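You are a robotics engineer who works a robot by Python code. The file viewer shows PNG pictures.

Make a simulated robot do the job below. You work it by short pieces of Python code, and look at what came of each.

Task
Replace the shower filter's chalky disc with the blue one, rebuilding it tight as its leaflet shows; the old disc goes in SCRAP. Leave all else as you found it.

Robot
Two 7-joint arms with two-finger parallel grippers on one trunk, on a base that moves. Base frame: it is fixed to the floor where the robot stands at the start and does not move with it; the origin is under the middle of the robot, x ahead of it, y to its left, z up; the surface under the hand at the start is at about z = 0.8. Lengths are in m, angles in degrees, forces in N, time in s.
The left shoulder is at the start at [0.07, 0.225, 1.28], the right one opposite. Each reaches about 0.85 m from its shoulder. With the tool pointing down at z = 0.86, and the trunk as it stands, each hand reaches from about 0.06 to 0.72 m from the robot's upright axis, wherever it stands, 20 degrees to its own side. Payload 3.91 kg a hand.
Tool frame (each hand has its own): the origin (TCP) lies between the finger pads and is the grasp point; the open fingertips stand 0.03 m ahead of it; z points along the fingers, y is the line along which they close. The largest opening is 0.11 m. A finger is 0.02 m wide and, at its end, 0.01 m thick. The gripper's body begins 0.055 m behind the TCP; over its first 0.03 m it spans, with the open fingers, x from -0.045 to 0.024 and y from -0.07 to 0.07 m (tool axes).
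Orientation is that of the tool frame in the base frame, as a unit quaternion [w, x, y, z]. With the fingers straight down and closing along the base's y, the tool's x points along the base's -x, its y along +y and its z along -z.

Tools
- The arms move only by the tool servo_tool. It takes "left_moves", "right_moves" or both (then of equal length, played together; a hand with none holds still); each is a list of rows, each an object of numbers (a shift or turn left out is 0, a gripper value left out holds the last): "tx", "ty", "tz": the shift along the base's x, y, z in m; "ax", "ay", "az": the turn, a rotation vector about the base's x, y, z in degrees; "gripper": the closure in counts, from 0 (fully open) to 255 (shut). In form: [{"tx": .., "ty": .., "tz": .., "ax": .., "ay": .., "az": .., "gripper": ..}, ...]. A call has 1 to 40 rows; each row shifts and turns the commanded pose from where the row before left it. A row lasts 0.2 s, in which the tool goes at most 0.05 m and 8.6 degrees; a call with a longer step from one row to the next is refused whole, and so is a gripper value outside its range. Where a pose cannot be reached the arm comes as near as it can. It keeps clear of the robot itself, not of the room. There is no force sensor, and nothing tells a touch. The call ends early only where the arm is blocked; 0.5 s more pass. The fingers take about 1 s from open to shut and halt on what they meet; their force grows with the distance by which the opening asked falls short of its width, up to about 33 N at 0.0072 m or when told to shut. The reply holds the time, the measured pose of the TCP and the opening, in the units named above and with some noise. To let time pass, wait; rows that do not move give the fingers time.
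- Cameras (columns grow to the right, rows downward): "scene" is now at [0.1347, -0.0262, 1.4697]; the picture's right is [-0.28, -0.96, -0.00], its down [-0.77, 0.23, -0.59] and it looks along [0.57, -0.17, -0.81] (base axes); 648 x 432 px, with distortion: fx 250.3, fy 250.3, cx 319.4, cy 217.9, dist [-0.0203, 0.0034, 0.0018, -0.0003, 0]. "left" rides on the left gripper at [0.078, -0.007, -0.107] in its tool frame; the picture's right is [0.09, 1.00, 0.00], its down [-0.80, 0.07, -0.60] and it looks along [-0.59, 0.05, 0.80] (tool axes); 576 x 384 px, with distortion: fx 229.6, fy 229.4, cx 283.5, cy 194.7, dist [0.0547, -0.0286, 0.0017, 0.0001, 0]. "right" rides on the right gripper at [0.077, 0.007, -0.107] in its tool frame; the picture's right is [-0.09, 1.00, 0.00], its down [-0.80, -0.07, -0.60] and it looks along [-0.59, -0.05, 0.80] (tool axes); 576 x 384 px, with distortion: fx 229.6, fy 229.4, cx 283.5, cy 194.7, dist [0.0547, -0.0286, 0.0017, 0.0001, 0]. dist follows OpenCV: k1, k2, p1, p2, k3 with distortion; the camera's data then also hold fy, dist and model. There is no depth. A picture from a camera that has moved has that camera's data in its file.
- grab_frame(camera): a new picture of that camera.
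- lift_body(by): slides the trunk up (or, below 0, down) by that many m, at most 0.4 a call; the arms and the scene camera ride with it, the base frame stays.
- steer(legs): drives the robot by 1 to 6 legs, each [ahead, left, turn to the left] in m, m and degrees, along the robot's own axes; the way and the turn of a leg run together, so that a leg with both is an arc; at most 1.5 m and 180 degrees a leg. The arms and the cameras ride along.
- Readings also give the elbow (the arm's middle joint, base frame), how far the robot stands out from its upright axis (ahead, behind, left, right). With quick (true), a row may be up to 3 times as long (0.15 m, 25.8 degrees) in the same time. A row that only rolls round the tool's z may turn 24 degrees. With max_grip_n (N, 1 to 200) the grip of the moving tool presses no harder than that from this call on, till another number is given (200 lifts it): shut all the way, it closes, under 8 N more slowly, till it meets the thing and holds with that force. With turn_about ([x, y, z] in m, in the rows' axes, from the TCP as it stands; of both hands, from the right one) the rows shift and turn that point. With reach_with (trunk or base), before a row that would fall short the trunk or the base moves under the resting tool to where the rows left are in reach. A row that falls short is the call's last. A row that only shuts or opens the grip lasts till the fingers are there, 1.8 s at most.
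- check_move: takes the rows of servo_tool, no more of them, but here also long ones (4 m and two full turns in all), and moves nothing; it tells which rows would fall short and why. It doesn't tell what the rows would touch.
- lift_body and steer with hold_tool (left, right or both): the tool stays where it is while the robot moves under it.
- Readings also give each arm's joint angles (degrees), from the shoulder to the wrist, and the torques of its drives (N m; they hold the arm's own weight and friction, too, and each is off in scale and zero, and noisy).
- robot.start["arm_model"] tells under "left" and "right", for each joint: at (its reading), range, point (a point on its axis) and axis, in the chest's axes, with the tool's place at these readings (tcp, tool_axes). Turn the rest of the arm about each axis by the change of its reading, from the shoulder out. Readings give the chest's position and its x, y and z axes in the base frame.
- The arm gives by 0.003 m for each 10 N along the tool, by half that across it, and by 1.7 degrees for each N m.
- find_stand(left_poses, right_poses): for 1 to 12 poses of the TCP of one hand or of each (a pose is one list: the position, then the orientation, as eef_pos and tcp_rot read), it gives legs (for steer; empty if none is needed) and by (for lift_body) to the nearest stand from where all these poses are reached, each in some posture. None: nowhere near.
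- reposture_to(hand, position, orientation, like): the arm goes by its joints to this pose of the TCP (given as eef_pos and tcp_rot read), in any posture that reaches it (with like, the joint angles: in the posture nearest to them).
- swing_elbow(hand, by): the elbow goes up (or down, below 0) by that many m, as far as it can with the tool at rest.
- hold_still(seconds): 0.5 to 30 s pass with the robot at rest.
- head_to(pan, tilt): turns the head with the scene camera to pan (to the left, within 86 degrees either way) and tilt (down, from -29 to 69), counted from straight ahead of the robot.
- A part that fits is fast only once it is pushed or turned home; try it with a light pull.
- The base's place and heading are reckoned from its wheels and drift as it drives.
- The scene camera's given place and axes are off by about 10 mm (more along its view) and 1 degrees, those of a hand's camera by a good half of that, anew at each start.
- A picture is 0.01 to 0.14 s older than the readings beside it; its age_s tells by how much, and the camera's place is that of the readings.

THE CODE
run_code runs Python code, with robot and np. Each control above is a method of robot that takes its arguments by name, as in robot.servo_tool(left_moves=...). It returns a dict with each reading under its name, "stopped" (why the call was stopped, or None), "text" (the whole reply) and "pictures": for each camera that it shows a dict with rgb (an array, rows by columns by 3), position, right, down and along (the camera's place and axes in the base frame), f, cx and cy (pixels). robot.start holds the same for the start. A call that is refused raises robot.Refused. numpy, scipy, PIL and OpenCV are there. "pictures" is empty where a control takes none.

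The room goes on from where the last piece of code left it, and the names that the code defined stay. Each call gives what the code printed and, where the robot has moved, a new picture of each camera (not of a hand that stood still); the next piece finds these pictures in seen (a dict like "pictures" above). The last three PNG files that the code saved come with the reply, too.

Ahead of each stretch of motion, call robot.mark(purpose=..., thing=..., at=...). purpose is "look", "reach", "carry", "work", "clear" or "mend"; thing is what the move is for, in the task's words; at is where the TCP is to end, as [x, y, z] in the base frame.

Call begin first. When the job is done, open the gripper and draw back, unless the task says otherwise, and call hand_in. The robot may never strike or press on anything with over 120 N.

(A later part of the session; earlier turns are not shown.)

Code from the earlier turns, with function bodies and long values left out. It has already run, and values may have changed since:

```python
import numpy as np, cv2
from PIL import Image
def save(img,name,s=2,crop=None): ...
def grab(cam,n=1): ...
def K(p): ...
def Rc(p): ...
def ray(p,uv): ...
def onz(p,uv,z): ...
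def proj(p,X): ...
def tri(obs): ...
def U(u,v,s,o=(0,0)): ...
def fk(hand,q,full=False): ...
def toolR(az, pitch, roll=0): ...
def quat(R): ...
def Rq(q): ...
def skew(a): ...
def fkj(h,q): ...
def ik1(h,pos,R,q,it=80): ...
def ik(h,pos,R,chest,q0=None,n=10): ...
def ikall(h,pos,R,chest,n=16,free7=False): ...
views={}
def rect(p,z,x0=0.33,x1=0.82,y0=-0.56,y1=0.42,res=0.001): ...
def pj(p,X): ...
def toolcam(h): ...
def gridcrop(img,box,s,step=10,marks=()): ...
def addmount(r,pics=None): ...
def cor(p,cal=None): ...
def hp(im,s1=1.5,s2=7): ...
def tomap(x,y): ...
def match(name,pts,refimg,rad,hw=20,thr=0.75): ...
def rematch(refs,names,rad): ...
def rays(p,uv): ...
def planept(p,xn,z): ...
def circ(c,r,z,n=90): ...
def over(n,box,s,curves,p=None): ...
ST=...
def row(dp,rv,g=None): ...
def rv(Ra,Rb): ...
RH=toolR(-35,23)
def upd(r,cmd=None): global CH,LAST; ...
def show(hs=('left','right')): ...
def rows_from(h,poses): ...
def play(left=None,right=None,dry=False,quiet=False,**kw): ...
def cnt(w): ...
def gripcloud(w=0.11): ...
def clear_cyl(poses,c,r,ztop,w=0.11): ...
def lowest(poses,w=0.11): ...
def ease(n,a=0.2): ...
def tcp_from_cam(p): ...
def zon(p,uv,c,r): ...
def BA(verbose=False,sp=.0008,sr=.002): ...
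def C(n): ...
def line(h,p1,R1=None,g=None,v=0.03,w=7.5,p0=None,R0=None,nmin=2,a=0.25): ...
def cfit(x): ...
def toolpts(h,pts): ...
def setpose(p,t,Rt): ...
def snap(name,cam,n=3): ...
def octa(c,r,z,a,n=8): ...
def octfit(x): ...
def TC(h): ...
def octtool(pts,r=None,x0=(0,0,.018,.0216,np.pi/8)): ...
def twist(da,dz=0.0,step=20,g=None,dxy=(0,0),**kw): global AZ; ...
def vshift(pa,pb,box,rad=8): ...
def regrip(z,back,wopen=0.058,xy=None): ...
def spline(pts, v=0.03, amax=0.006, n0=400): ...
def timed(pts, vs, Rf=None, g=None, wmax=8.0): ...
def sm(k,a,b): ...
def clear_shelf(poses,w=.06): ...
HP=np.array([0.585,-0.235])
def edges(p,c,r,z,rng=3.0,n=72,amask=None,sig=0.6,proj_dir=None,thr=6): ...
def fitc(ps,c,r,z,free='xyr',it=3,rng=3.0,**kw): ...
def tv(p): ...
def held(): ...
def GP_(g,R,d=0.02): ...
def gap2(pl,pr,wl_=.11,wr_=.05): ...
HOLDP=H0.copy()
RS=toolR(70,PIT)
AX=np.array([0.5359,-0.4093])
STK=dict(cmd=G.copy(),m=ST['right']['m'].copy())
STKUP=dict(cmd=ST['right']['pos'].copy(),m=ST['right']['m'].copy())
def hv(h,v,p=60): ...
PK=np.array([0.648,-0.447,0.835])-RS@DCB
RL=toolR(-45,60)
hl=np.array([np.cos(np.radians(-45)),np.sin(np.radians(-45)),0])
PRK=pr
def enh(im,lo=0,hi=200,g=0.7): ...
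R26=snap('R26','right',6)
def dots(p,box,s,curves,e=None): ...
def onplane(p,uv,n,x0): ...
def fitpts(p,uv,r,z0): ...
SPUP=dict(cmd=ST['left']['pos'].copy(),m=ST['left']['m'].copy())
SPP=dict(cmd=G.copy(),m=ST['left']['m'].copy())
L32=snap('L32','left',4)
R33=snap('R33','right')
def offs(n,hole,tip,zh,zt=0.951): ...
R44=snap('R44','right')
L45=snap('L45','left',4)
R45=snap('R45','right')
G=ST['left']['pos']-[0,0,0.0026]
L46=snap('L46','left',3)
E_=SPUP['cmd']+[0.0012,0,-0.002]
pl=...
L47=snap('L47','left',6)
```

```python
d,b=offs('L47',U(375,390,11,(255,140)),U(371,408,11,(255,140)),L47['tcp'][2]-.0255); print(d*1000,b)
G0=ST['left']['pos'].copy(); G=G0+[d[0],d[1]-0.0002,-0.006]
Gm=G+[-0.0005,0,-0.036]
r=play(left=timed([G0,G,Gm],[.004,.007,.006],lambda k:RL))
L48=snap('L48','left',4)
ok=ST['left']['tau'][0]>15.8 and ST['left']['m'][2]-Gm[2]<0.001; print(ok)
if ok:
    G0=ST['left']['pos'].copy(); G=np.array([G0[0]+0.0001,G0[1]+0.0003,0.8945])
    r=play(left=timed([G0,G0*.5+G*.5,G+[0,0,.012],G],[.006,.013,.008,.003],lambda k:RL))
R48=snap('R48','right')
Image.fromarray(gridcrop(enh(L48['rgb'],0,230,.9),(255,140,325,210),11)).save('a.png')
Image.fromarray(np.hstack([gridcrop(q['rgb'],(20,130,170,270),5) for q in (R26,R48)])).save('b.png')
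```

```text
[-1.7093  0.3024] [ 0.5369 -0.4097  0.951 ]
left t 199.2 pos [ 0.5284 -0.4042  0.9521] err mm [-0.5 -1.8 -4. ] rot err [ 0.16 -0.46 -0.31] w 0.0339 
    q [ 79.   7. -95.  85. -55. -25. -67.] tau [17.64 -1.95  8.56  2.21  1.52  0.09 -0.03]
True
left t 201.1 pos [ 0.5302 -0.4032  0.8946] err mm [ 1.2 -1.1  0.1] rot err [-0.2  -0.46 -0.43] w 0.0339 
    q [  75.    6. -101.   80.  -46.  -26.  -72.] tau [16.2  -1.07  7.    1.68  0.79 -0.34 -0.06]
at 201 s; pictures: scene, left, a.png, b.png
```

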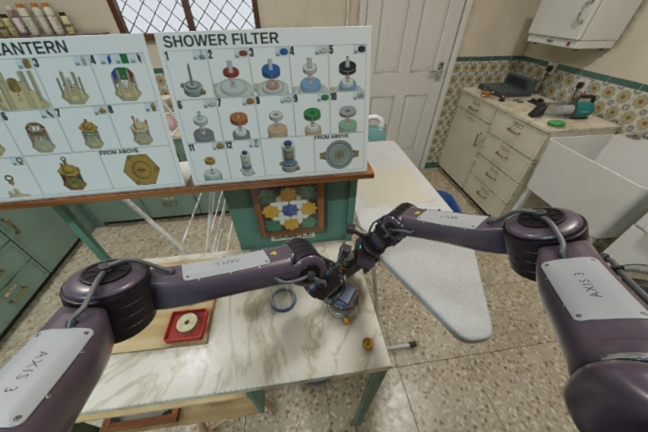

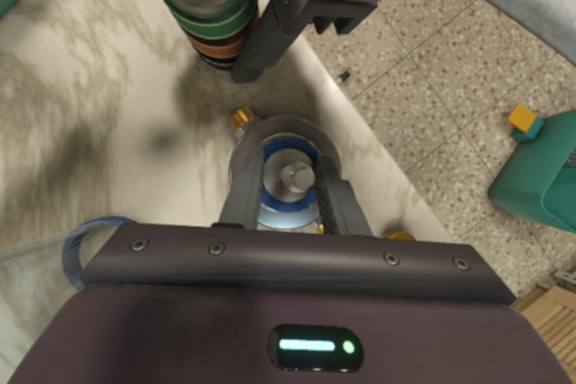

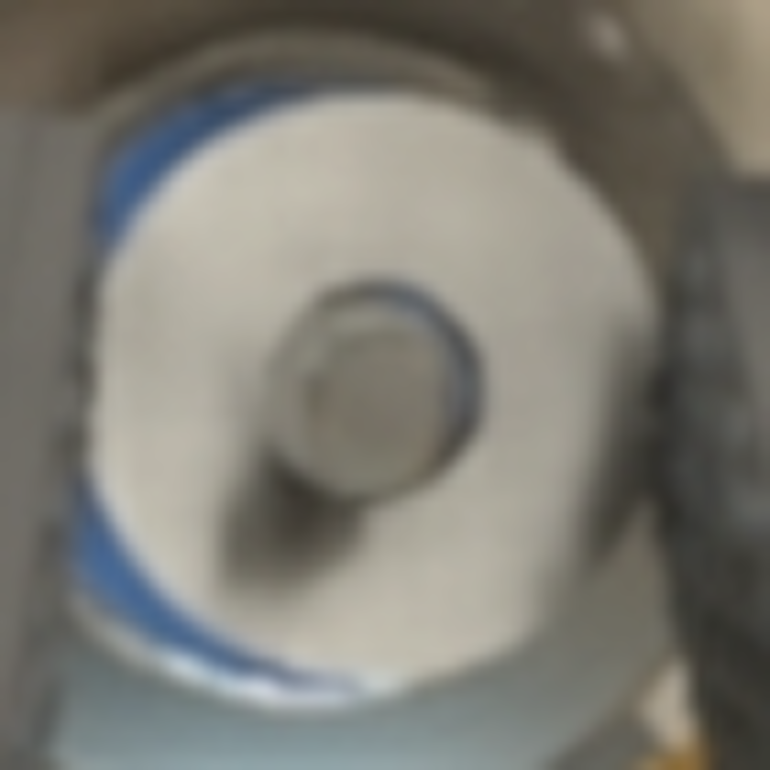

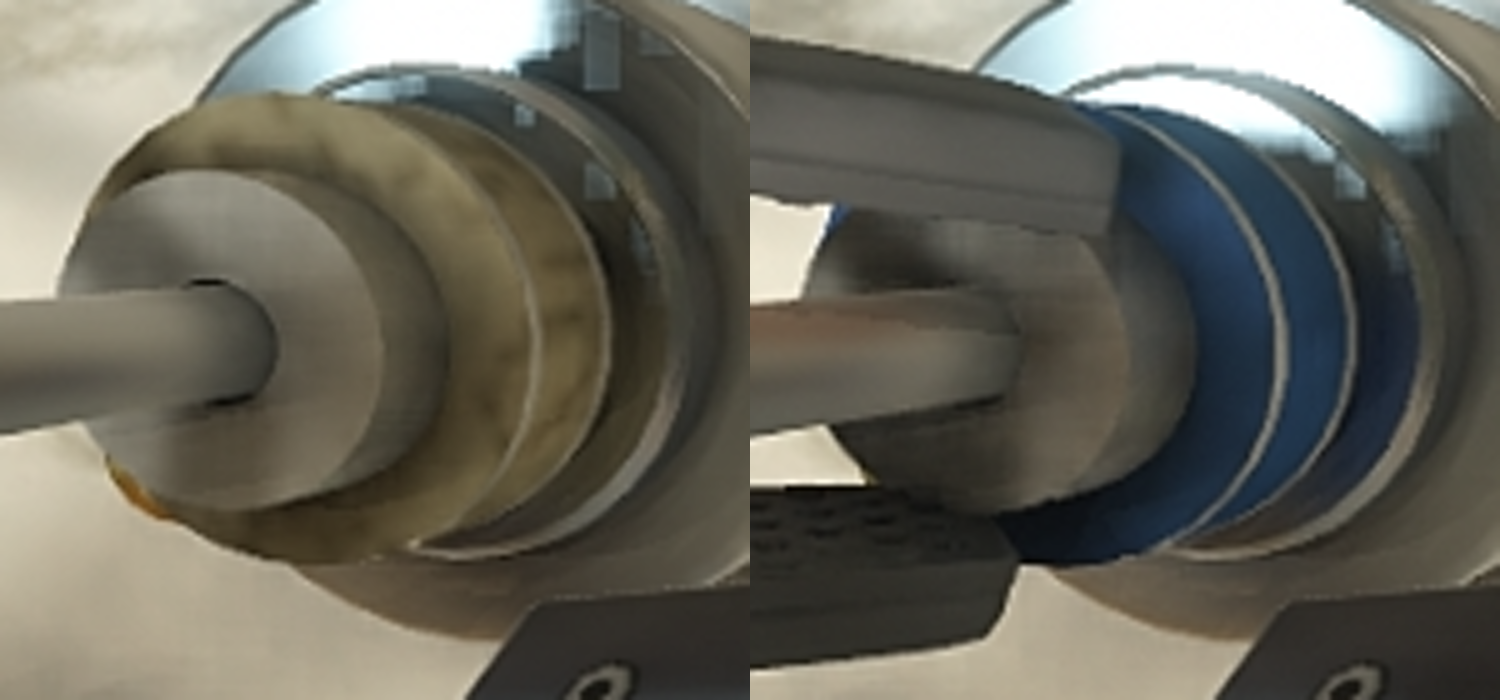

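```python
s=snap('S40','scene'); l=snap('L40','left'); r=snap('R40','right')
from PIL import Image
Image.fromarray(s['rgb']).resize((1296,864),Image.LANCZOS).save('s.png')
Image.fromarray(l['rgb']).resize((1152,768),Image.LANCZOS).save('l.png')
Image.fromarray(r['rgb']).resize((1152,768),Image.LANCZOS).save('r.png')
```

```text
at 201 s; pictures: s.png, l.png, r.png
```

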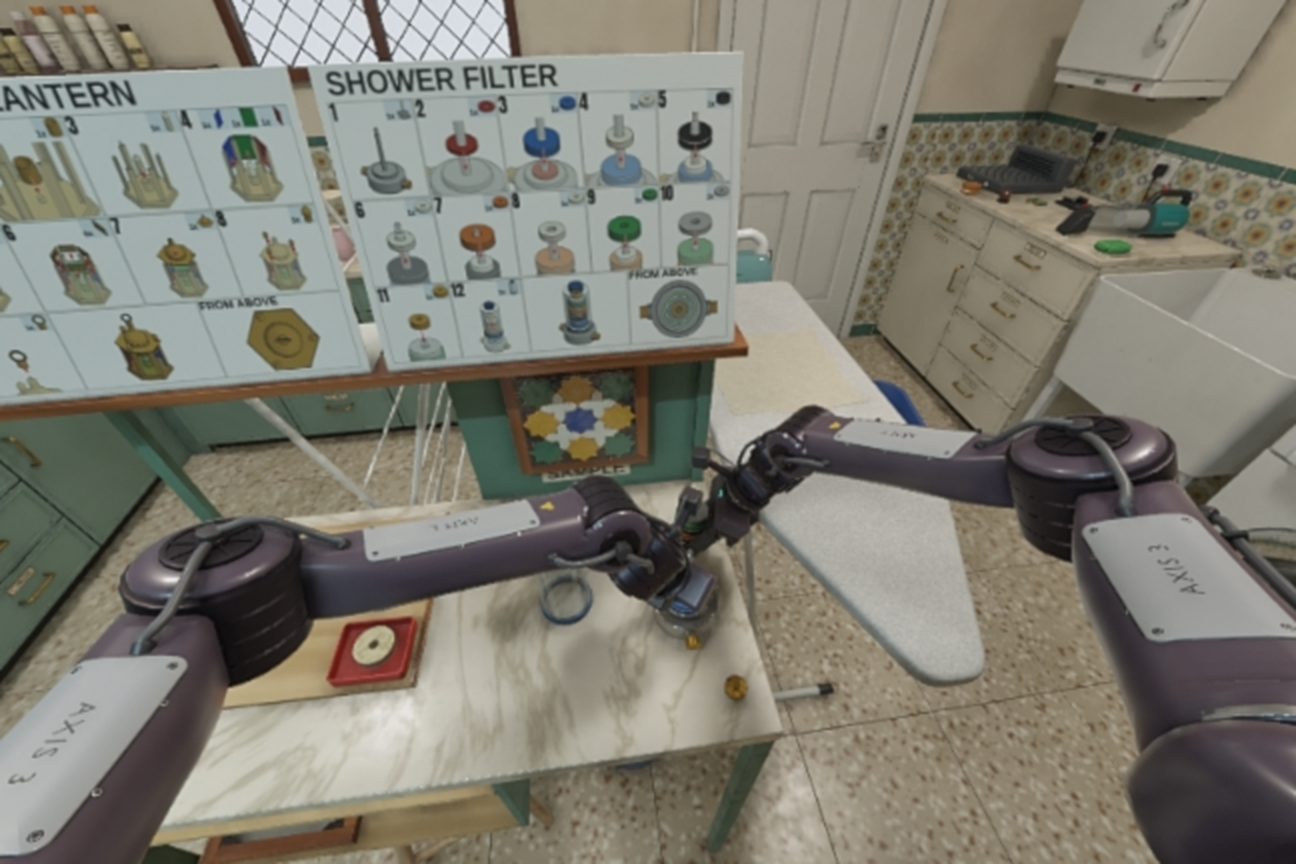

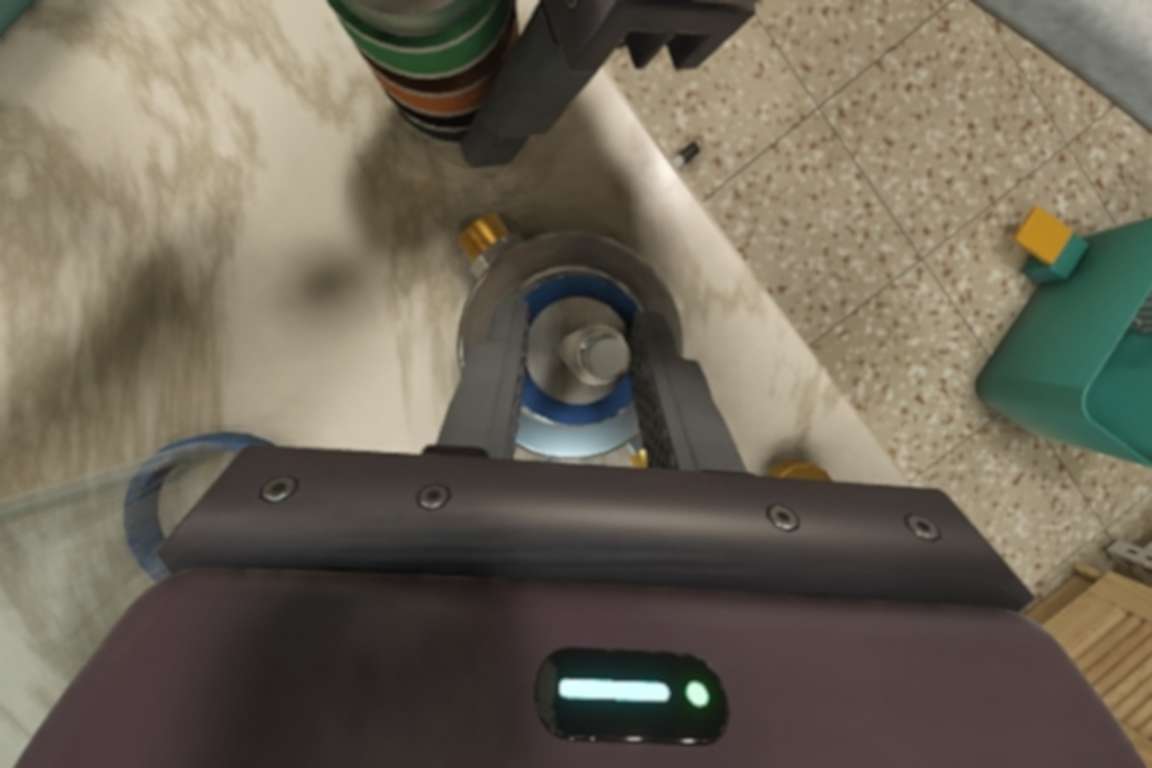

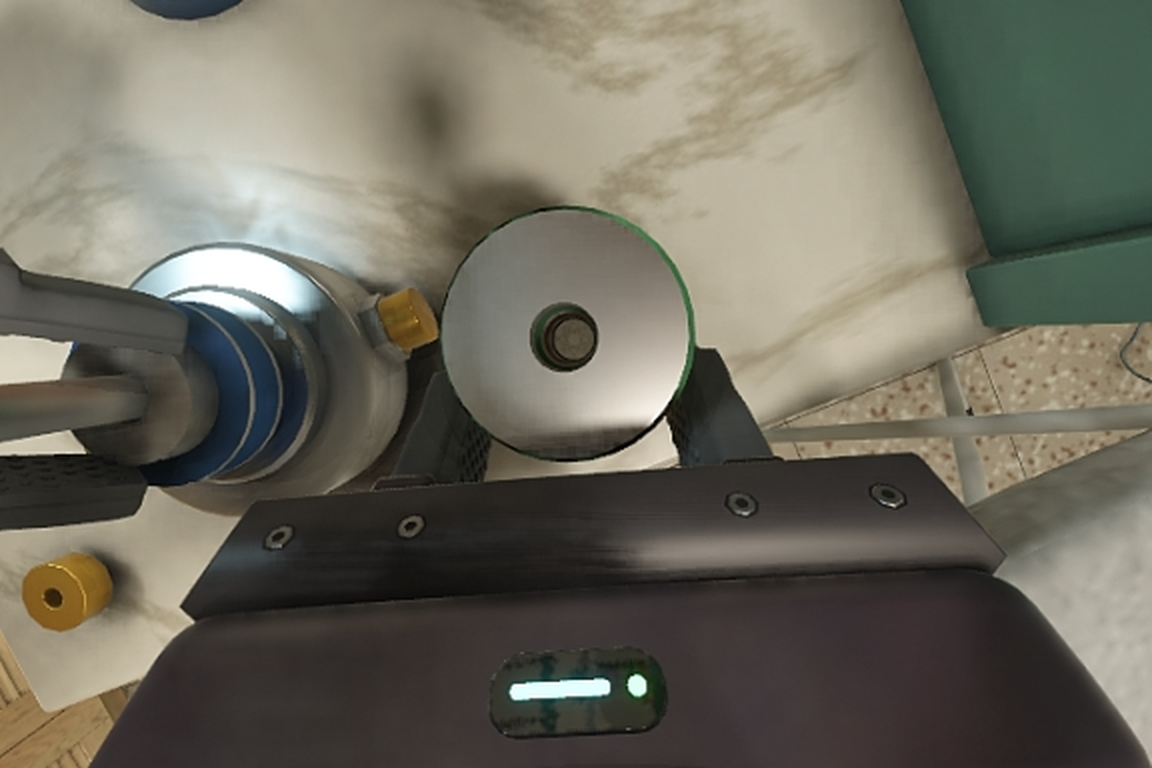

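```python
box=(258,145,306,193)
a=gridcrop(views['R25']['rgb'],box,12); b=gridcrop(views['R40']['rgb'],box,12)
Image.fromarray(np.hstack([a,b])).save('a.png')
box=(205,90,370,245)
a=gridcrop(views['R25']['rgb'],box,4); b=gridcrop(views['R40']['rgb'],box,4)
Image.fromarray(np.hstack([a,b])).save('b.png')
print(list(views.keys()))
print(LAST['text'])
```

```text
['S1', 'L1', 'R1', 'S0', 'L0', 'R0', 'S2', 'L2', 'L3', 'L4', 'R2', 'R3', 'R4', 'R5', 'L5', 'L6', 'L7', 'R7', 'tmp', 'R8', 'R9', 'leaf0', 'R10', 'L10', 'S3', 'R11', 'R12', 'R13', 'R14', 'R15', 'L15', 'R16', 'S4', 'L16', 'R17', 'R18', 'N0', 'N1', 'N2', 'N3', 'N4', 'N5', 'N6', 'N7', 'N8', 'R19', 'L19', 'R20', 'R21', 'R22', 'L22', 'R23', 'R24', 'L24', 'R25', 'L25', 'L26', 'R26', 'L27', 'R27', 'L28', 'L29', 'R29', 'L30', 'L31', 'L32', 'L33', 'R33', 'L34', 'L35', 'R35', 'L36', 'L37', 'L38', 'L39', 'L40', 'L41', 'L42', 'R42', 'L43', 'R43', 'R44', 'L45', 'R45', 'L46', 'L47', 'L48', 'R48', 'S40', 'R40']
time_s: 201.1
left_eef_pos: [0.5302, -0.4032, 0.8946]
left_tcp_rot: [0.1, 0.89, -0.373, 0.243]
left_grip_width: 0.0339
left_joint angles: [74.9, 6.3, -100.6, 80.2, -45.8, -25.5, -71.7]
left_joint torques: [16.2, -1.07, 7.0, 1.68, 0.79, -0.34, -0.06]
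left_elbow: [0.3807, -0.0296, 1.1996]
right_eef_pos: [0.6418, -0.459, 0.8515]
right_tcp_rot: [-0.15, 0.794, 0.549, 0.213]
right_grip_width: 0.0508
right_joint angles: [80.2, 34.4, -114.7, 61.2, -34.0, 24.6, -122.2]
right_joint torques: [20.17, -0.48, 6.99, -1.11, 1.17, 0.46, -0.1]
right_elbow: [0.3426, -0.6507, 1.2281]
left joints allow a turn about the tool's z of: [140.0, -230.0]
trunk travel left (down, up): [-0.775, 0.165]
robot x, y, heading: [0.0165, -0.269, -0.0]
stands out: [0.673, 0.265, 0.303, 0.457]
chest position: [0.0254, -0.2712, 1.2803]
chest axes: [[1.0, -0.0015, -0.005], [0.0015, 1.0, 0.0014], [0.005, -0.0014, 1.0]]
head pan, tilt: [-10.0, 42.1]
at 201 s; pictures: a.png, b.png
```

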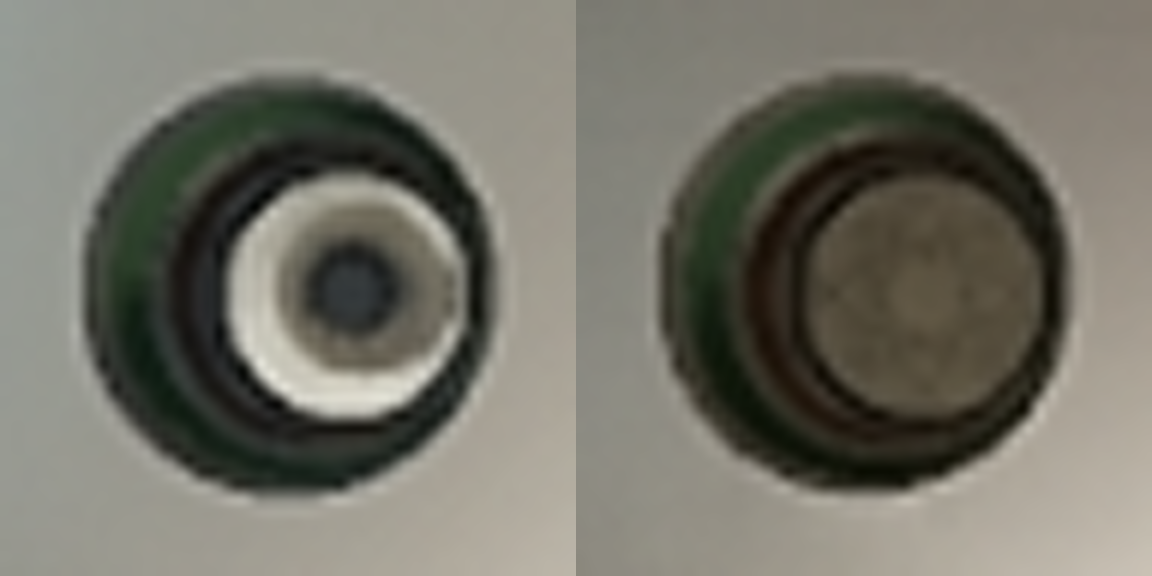

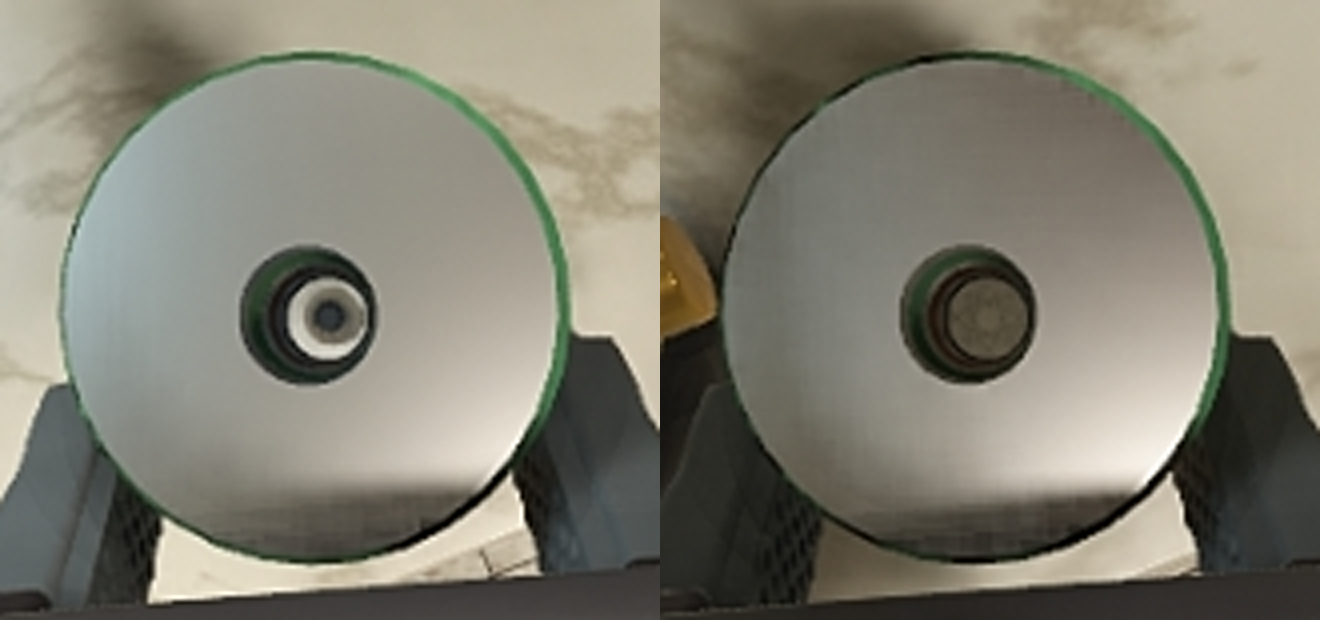

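```python
for n in ['L22','L24','L25']:
    print(n, views[n]['position'].round(4))
print(HOLDP+RH@np.array([0.078,-0.007,-0.107]))
p0=ST['left']['pos'].copy()
hH=np.array([np.cos(np.radians(-35)),np.sin(np.radians(-35)),0])
wps=[p0, p0-0.008*hl+[0,0,0.0], HOLDP-0.016*hH+[0,0,0.052], HOLDP-0.009*hH+[0,0,0.022], HOLDP]
azs=[-45,-41,-35,-35,-35]; pts_=[60,54,38,26,23]
Rf=lambda k: toolR(np.interp(k,range(5),azs),np.interp(k,range(5),pts_))
PL=timed(wps,[.005,.010,.014,.012,.005],Rf,g=0,wmax=6)
print(len(PL))
def dense(w):
    pts=[]
    def box(x,y,z,n=7):
        for a in np.linspace(*x,n):
            for b in np.linspace(*y,4*n if abs(y[1]-y[0])>.05 else 3):
                for c in np.linspace(*z,n): pts.append((a,b,c))
    for s in (-1,1):
        box((-.01,.01),(s*w/2,s*(w/2+.01)),(.005,.03)); box((-.012,.012),(s*w/2,s*(w/2+.017)),(-.055,.005),9)
    box((-.045,.024),(-.07,.07),(-.085,-.055),9); box((-.045,.035),(-.055,.055),(-.125,-.085),7); box((.058,.11),(-.03,.03),(-.145,-.09),6)
    return np.array(pts)
def clr(poses,w):
    G=dense(w); out=[]
    for q in poses:
        X=q[0]+G@q[1].T; o=[]
        for r,zt in ((.006,.951),(.026,.882),(.048,.828)):
            dr=np.linalg.norm(X[:,:2]-AX[:2],axis=1)-r; dz=X[:,2]-zt
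            o.append(np.where((dr>0)&(dz>0),np.hypot(dr,dz),np.maximum(dr,dz)).min())
        dx=np.maximum(np.abs(X[:,0]-AX[0])-.068,0); dr=np.maximum(np.hypot(X[:,1]-AX[1],X[:,2]-.813)-.011,0)
        o.append(np.hypot(dx,dr).min()); o.append(X[:,2].min()-.798); out.append(o)
    return np.array(out)
print((clr(PL,.11)*1000).round(0))
PRB=[(q[0],q[1]) for q in PRK[::-1][1:]]+[(STKUP['cmd'].copy(),RS)]
print(gap2(PL,[(PK,RS)]).round(3))
print(gap2([(HOLDP,RH)],PRB).round(3))
print(gap2([(HOLDP,RH)],[(STK['cmd'],RS)],.095,.075).round(3))
print(clear_shelf(PRB).round(3))
play(left=PL,dry=True); play(right=PRB,dry=True)
```

```text
L22 [ 0.4457 -0.2166  1.133 ]
L24 [ 0.4458 -0.2166  1.133 ]
L25 [ 0.446  -0.2166  1.1329]
[ 0.4727 -0.3571  0.94  ]
10
[[21. 28. 37. 51. 66.]
 [31. 28. 36. 51. 66.]
 [42. 29. 33. 48. 62.]
 [48. 28. 27. 45. 56.]
 [49. 29. 19. 40. 47.]
 [49. 29.  9. 33. 37.]
 [49. 29.  7. 26. 27.]
 [49. 29.  7. 20. 18.]
 [49. 29.  7. 16. 12.]
 [49. 29.  7. 13.  7.]]
[0.054 0.063 0.065 0.066 0.066 0.066 0.067 0.069 0.066 0.064]
[0.065 0.066 0.069 0.074 0.082 0.092 0.098 0.096 0.094 0.09  0.081 0.069 0.055 0.043 0.032 0.024 0.019]
[0.009]
[0.058 0.051 0.043 0.033 0.023 0.021 0.025 0.022 0.028 0.036 0.044 0.056 0.068 0.08  0.091 0.099 0.104]
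10 rows: every row is in reach
17 rows: every row is in reach
at 201 s; pictures: scene
```

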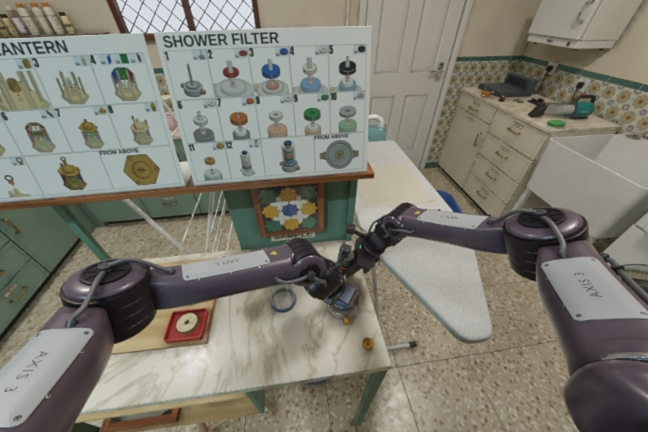

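```python
PH=HOLDP-0.075*RH[:,2]+[0,0,0.02]; print(PH)
wps=[p0, p0-0.020*hl+[0,0,0.002], p0-0.048*hl+[0,0,-0.003], PH]
azs=[-45,-44,-40,-35]; pts_=[60,54,38,23]
Rf=lambda k: toolR(np.interp(k,range(4),azs),np.interp(k,range(4),pts_))
PL=timed(wps,[.008,.016,.016,.007],Rf,g=lambda k: cnt(np.interp(k,[0,1,2],[.06,.08,.11])),wmax=7)
print(len(PL))
print((clr(PL,.06)*1000).round(0))
print(gap2([(PH,RH)],PRB).round(3))
print(gap2([(PH,RH)],[(STK['cmd']+[0,0,z],RS) for z in (0,.02,.04,.06,.08)],.11,.075).round(3))
print(clear_cyl(PL,np.array(HP)[:2],.042,.985).round(3))
play(left=PL,dry=True)
```

```text
[ 0.4679 -0.3622  0.8757]
8
[[22.  4. 37. 43. 67.]
 [24.  4. 38. 43. 68.]
 [24.  4. 39. 43. 69.]
 [28.  8. 38. 42. 68.]
 [35. 15. 36. 40. 66.]
 [42. 22. 34. 37. 63.]
 [49. 29. 33. 34. 60.]
 [53. 33. 32. 31. 57.]]
[0.115 0.117 0.119 0.122 0.126 0.127 0.126 0.125 0.124 0.125 0.125 0.118 0.105 0.094 0.084 0.075 0.07 ]
[0.021 0.033 0.044 0.057 0.064]
[0.046 0.046 0.045 0.045 0.048 0.051 0.055 0.058]
8 rows: every row is in reach
at 201 s; pictures: scene
```

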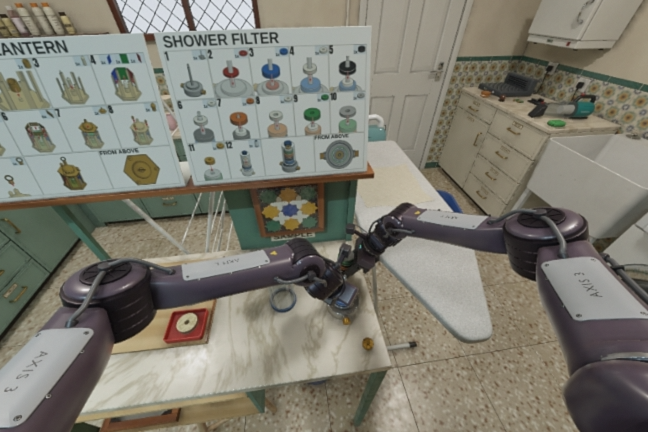

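```python
PH=HOLDP-0.083*RH[:,2]+[0,0,0.018]
wps=[p0, p0-0.020*hl+[0,0,0.002], p0-0.050*hl+[0,0,-0.003], PH]
PL=timed(wps,[.008,.016,.016,.007],Rf,g=lambda k: cnt(np.interp(k,[0,1,2],[.06,.08,.11])),wmax=7)
robot.mark(purpose='clear',thing='white spacer',at=PH.tolist())
play(left=[(p0,ST['left']['R'],cnt(.06))]+PL)
robot.mark(purpose='carry',thing='upper discs, spacers and plate',at=STKUP['cmd'].tolist())
play(right=PRB)
r=snap('R50','right'); l=snap('L50','left')
box=(258,145,306,193)
Image.fromarray(np.hstack([gridcrop(views['R25']['rgb'],box,12),gridcrop(r['rgb'],box,12)])).save('a.png')
save(l['rgb'],'l.png',2)
print(STKUP)
```

```text
left t 204.0 pos [ 0.4631 -0.3609  0.876 ] err mm [ 1.2 -2.9 -0.9] rot err [ 0.24 -0.32 -0.09] w 0.1095 
    q [  66.   15. -134.   98.   46.  -49. -109.] tau [13.19 -1.62  6.04  3.89  1.76  0.3   0.06]
right t 207.8 pos [ 0.5309 -0.4246  0.9852] err mm [-0.5 -0.8  0.8] rot err [ 0.06  0.07 -0.13] w 0.0508 
    q [  96.   56. -111.  105.  -46.   10. -109.] tau [15.19 -1.99  8.85 -0.12  1.36  0.35 -0.14]
{'cmd': array([ 0.5314, -0.4238,  0.9844]), 'm': array([ 0.5302, -0.423 ,  0.9859])}
at 208 s; pictures: scene, right, left, a.png, l.png
```

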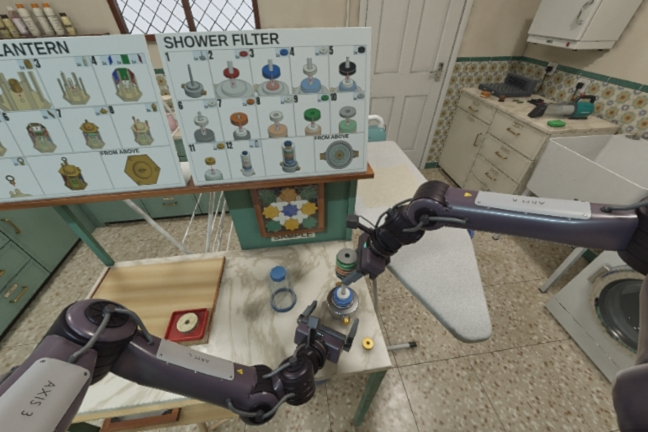

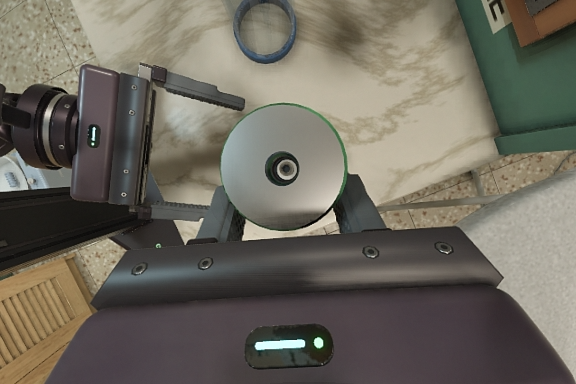

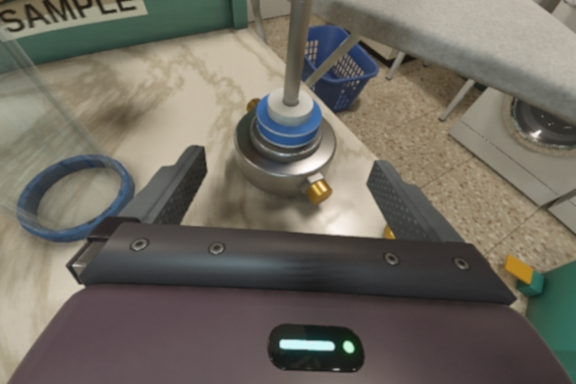

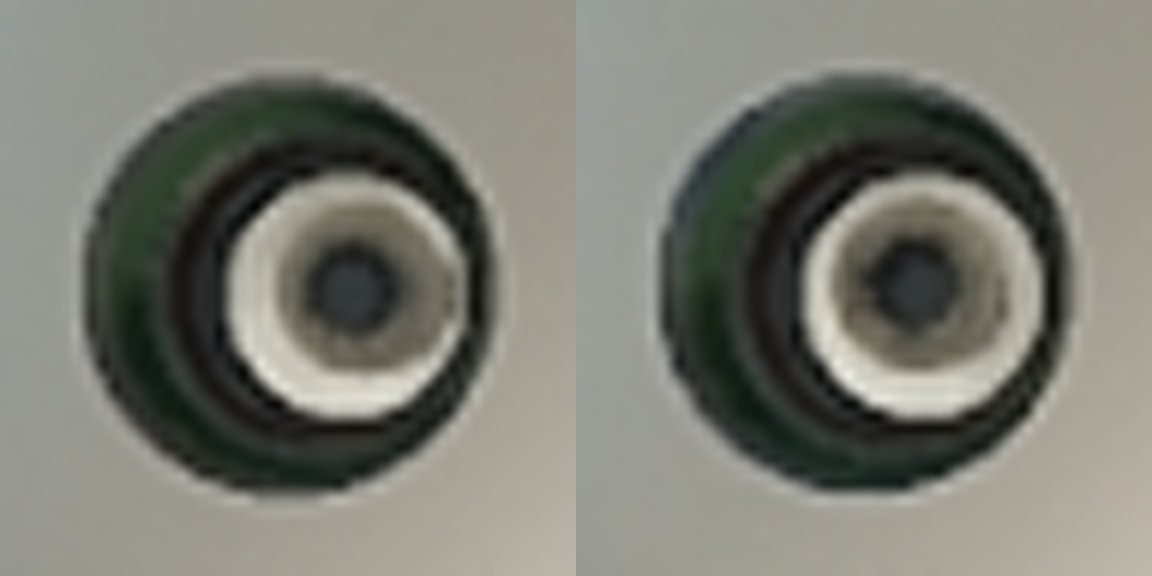

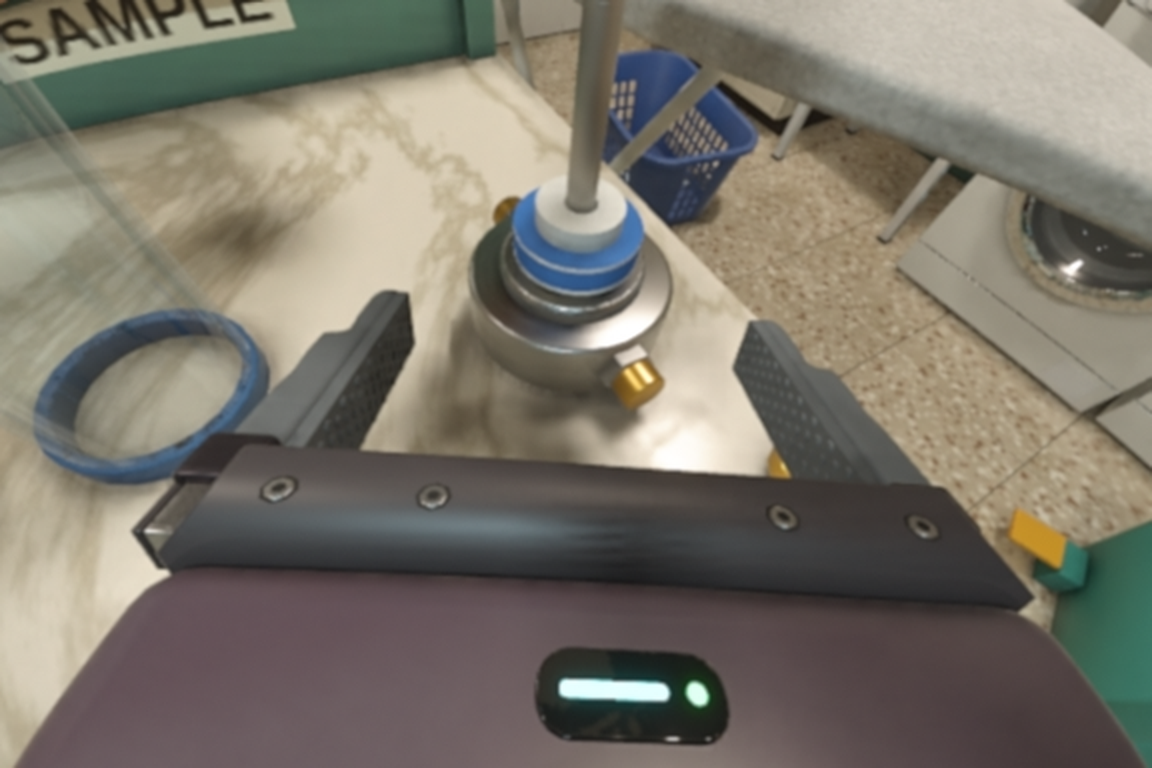

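```python
T1=STKUP['cmd']+np.array([-0.0005,0.0006,-0.029])
robot.mark(purpose='carry',thing='upper discs, spacers and plate',at=STK['cmd'].tolist())
play(right=line('right',T1,v=0.008))
r=snap('R51','right'); l=snap('L51','left')
Image.fromarray(np.hstack([gridcrop(views['R25']['rgb'],box,12),gridcrop(r['rgb'],box,12)])).save('a.png')
save(l['rgb'],'l.png',2)
```

```text
right t 209.1 pos [ 0.5312 -0.4243  0.9553] err mm [ 0.3 -1.1 -0.1] rot err [ 0.15  0.14 -0.1 ] w 0.0508 
    q [  93.   55. -112.  103.  -43.    9. -111.] tau [15.74 -0.95  8.82  0.78  1.36  0.25 -0.13]
at 209 s; pictures: scene, right, a.png, l.png
```

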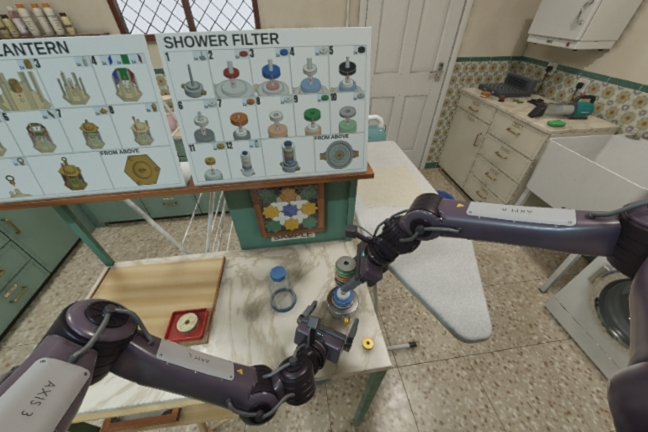

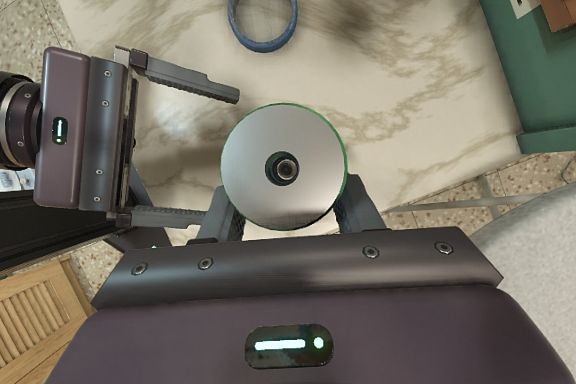

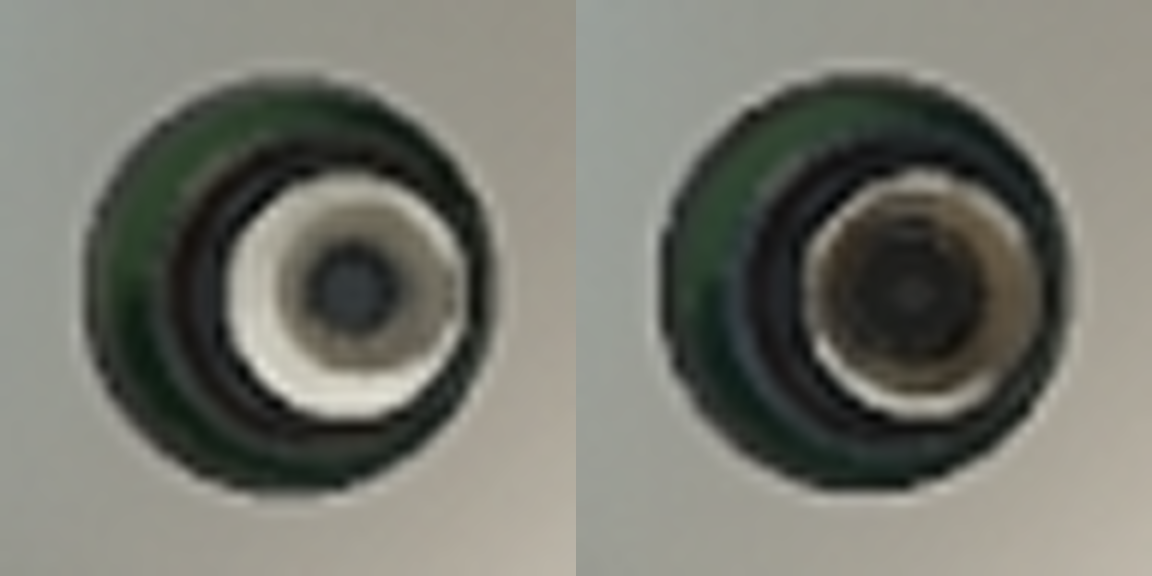

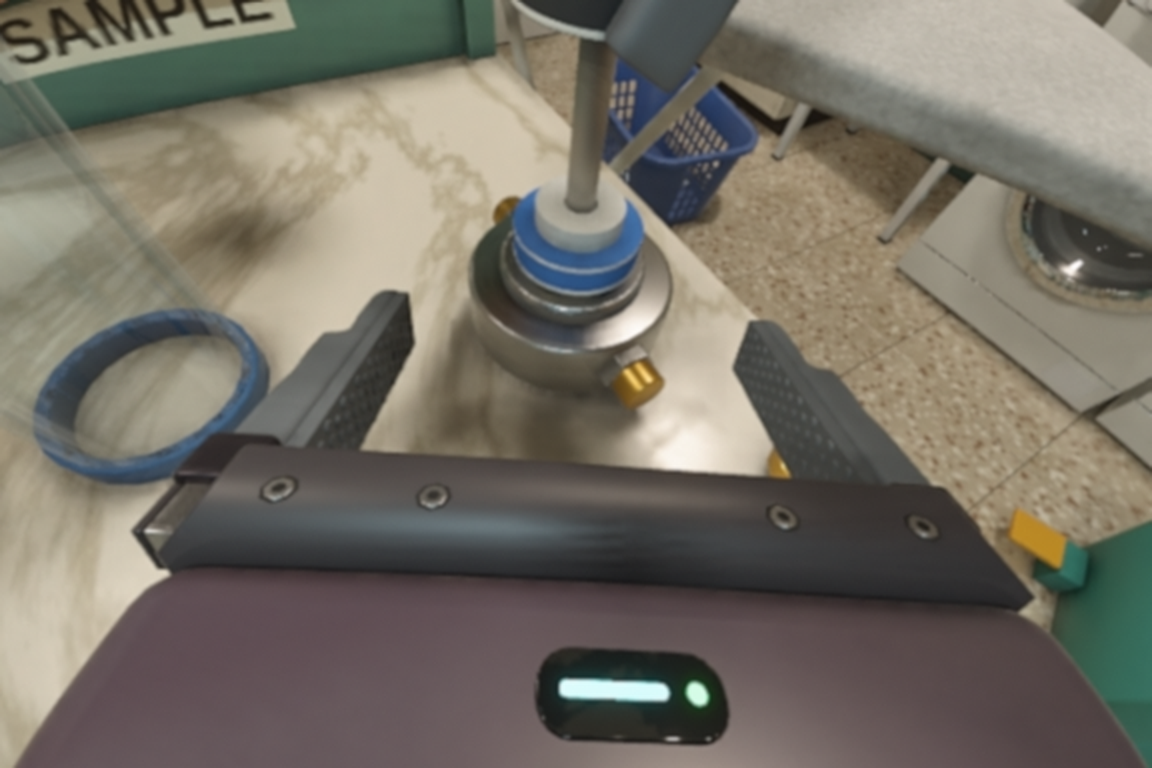

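```python
T2=T1+np.array([-0.0003,0.0004,-0.032])
play(right=line('right',T2,v=0.006))
r=snap('R52','right'); l=snap('L52','left')
box2=(205,90,370,245)
Image.fromarray(np.hstack([gridcrop(views['R51']['rgb'],box2,4),gridcrop(r['rgb'],box2,4)])).save('a.png')
save(l['rgb'],'l.png',2)
```

```text
right t 210.9 pos [ 0.5299 -0.4235  0.9248] err mm [-0.7 -0.7  1.4] rot err [ 0.15  0.14 -0.1 ] w 0.0508 
    q [  89.   53. -113.  100.  -39.    7. -113.] tau [15.45 -1.47  8.6   1.02  1.3   0.39 -0.1 ]
at 211 s; pictures: scene, right, a.png, l.png
```

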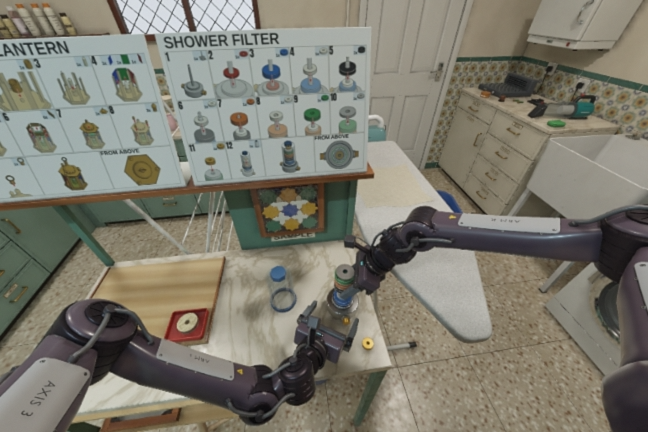

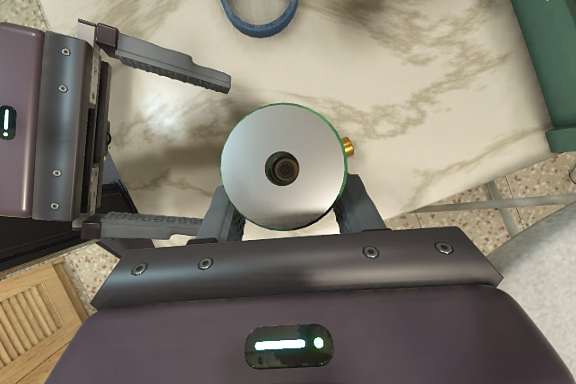

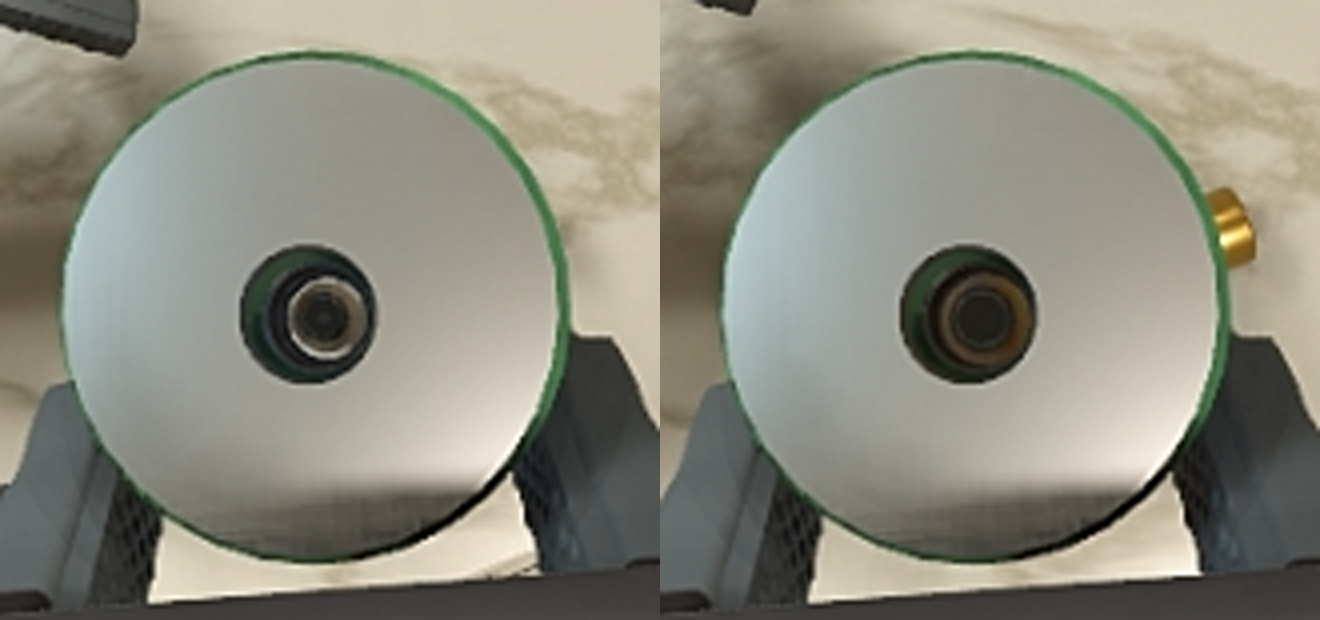

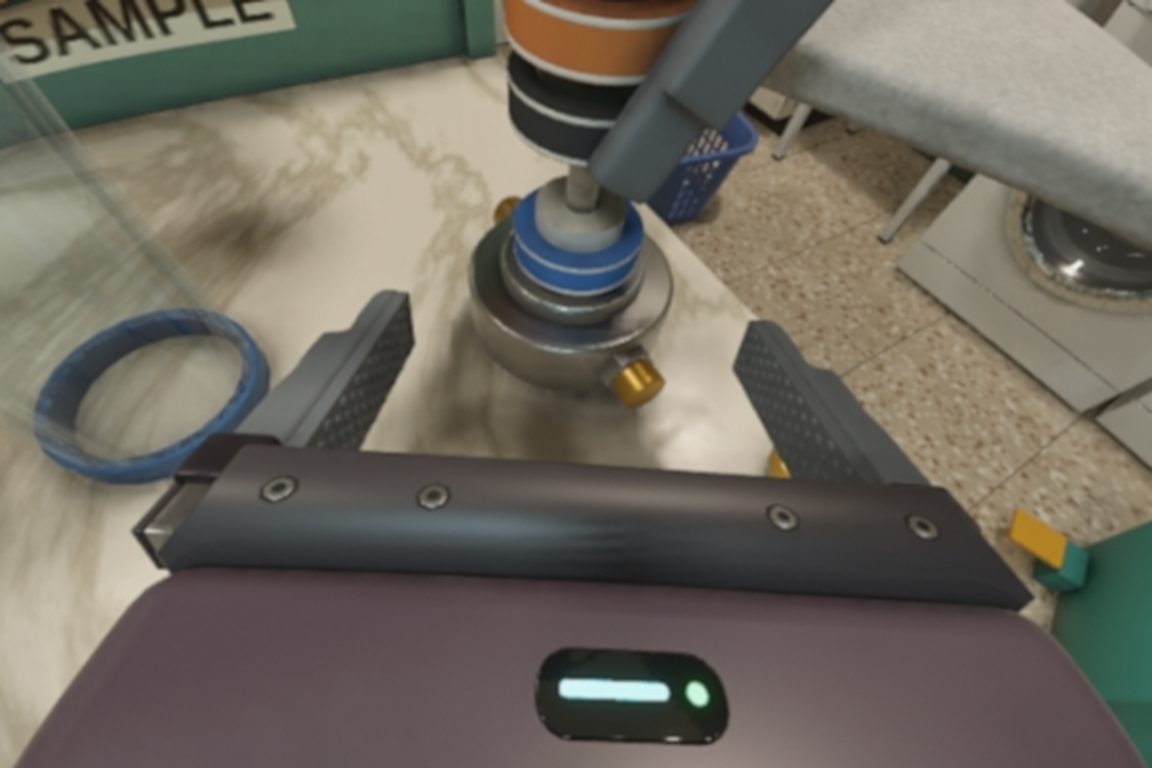

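```python
T3=np.array([T2[0]+0.0002,T2[1],0.8912])
play(right=line('right',T3,v=0.007))
r=snap('R53','right'); l=snap('L53','left')
Image.fromarray(np.hstack([gridcrop(views['R24']['rgb'],box2,4),gridcrop(r['rgb'],box2,4)])).save('a.png')
save(l['rgb'],'l.png',4,(200,0,400,220))
print(views['R24']['position'],r['position'])
```

```text
right t 212.6 pos [ 0.5304 -0.4215  0.8936] err mm [-0.4  1.3  2.4] rot err [ 0.06  0.07 -0.13] w 0.0508 
    q [  85.   51. -114.   97.  -36.    6. -115.] tau [14.5  -1.61  7.98  2.33  1.34  0.85 -0.13]
[ 0.5429 -0.4135  1.0337] [ 0.5419 -0.4121  1.025 ]
at 213 s; pictures: scene, right, a.png, l.png
```

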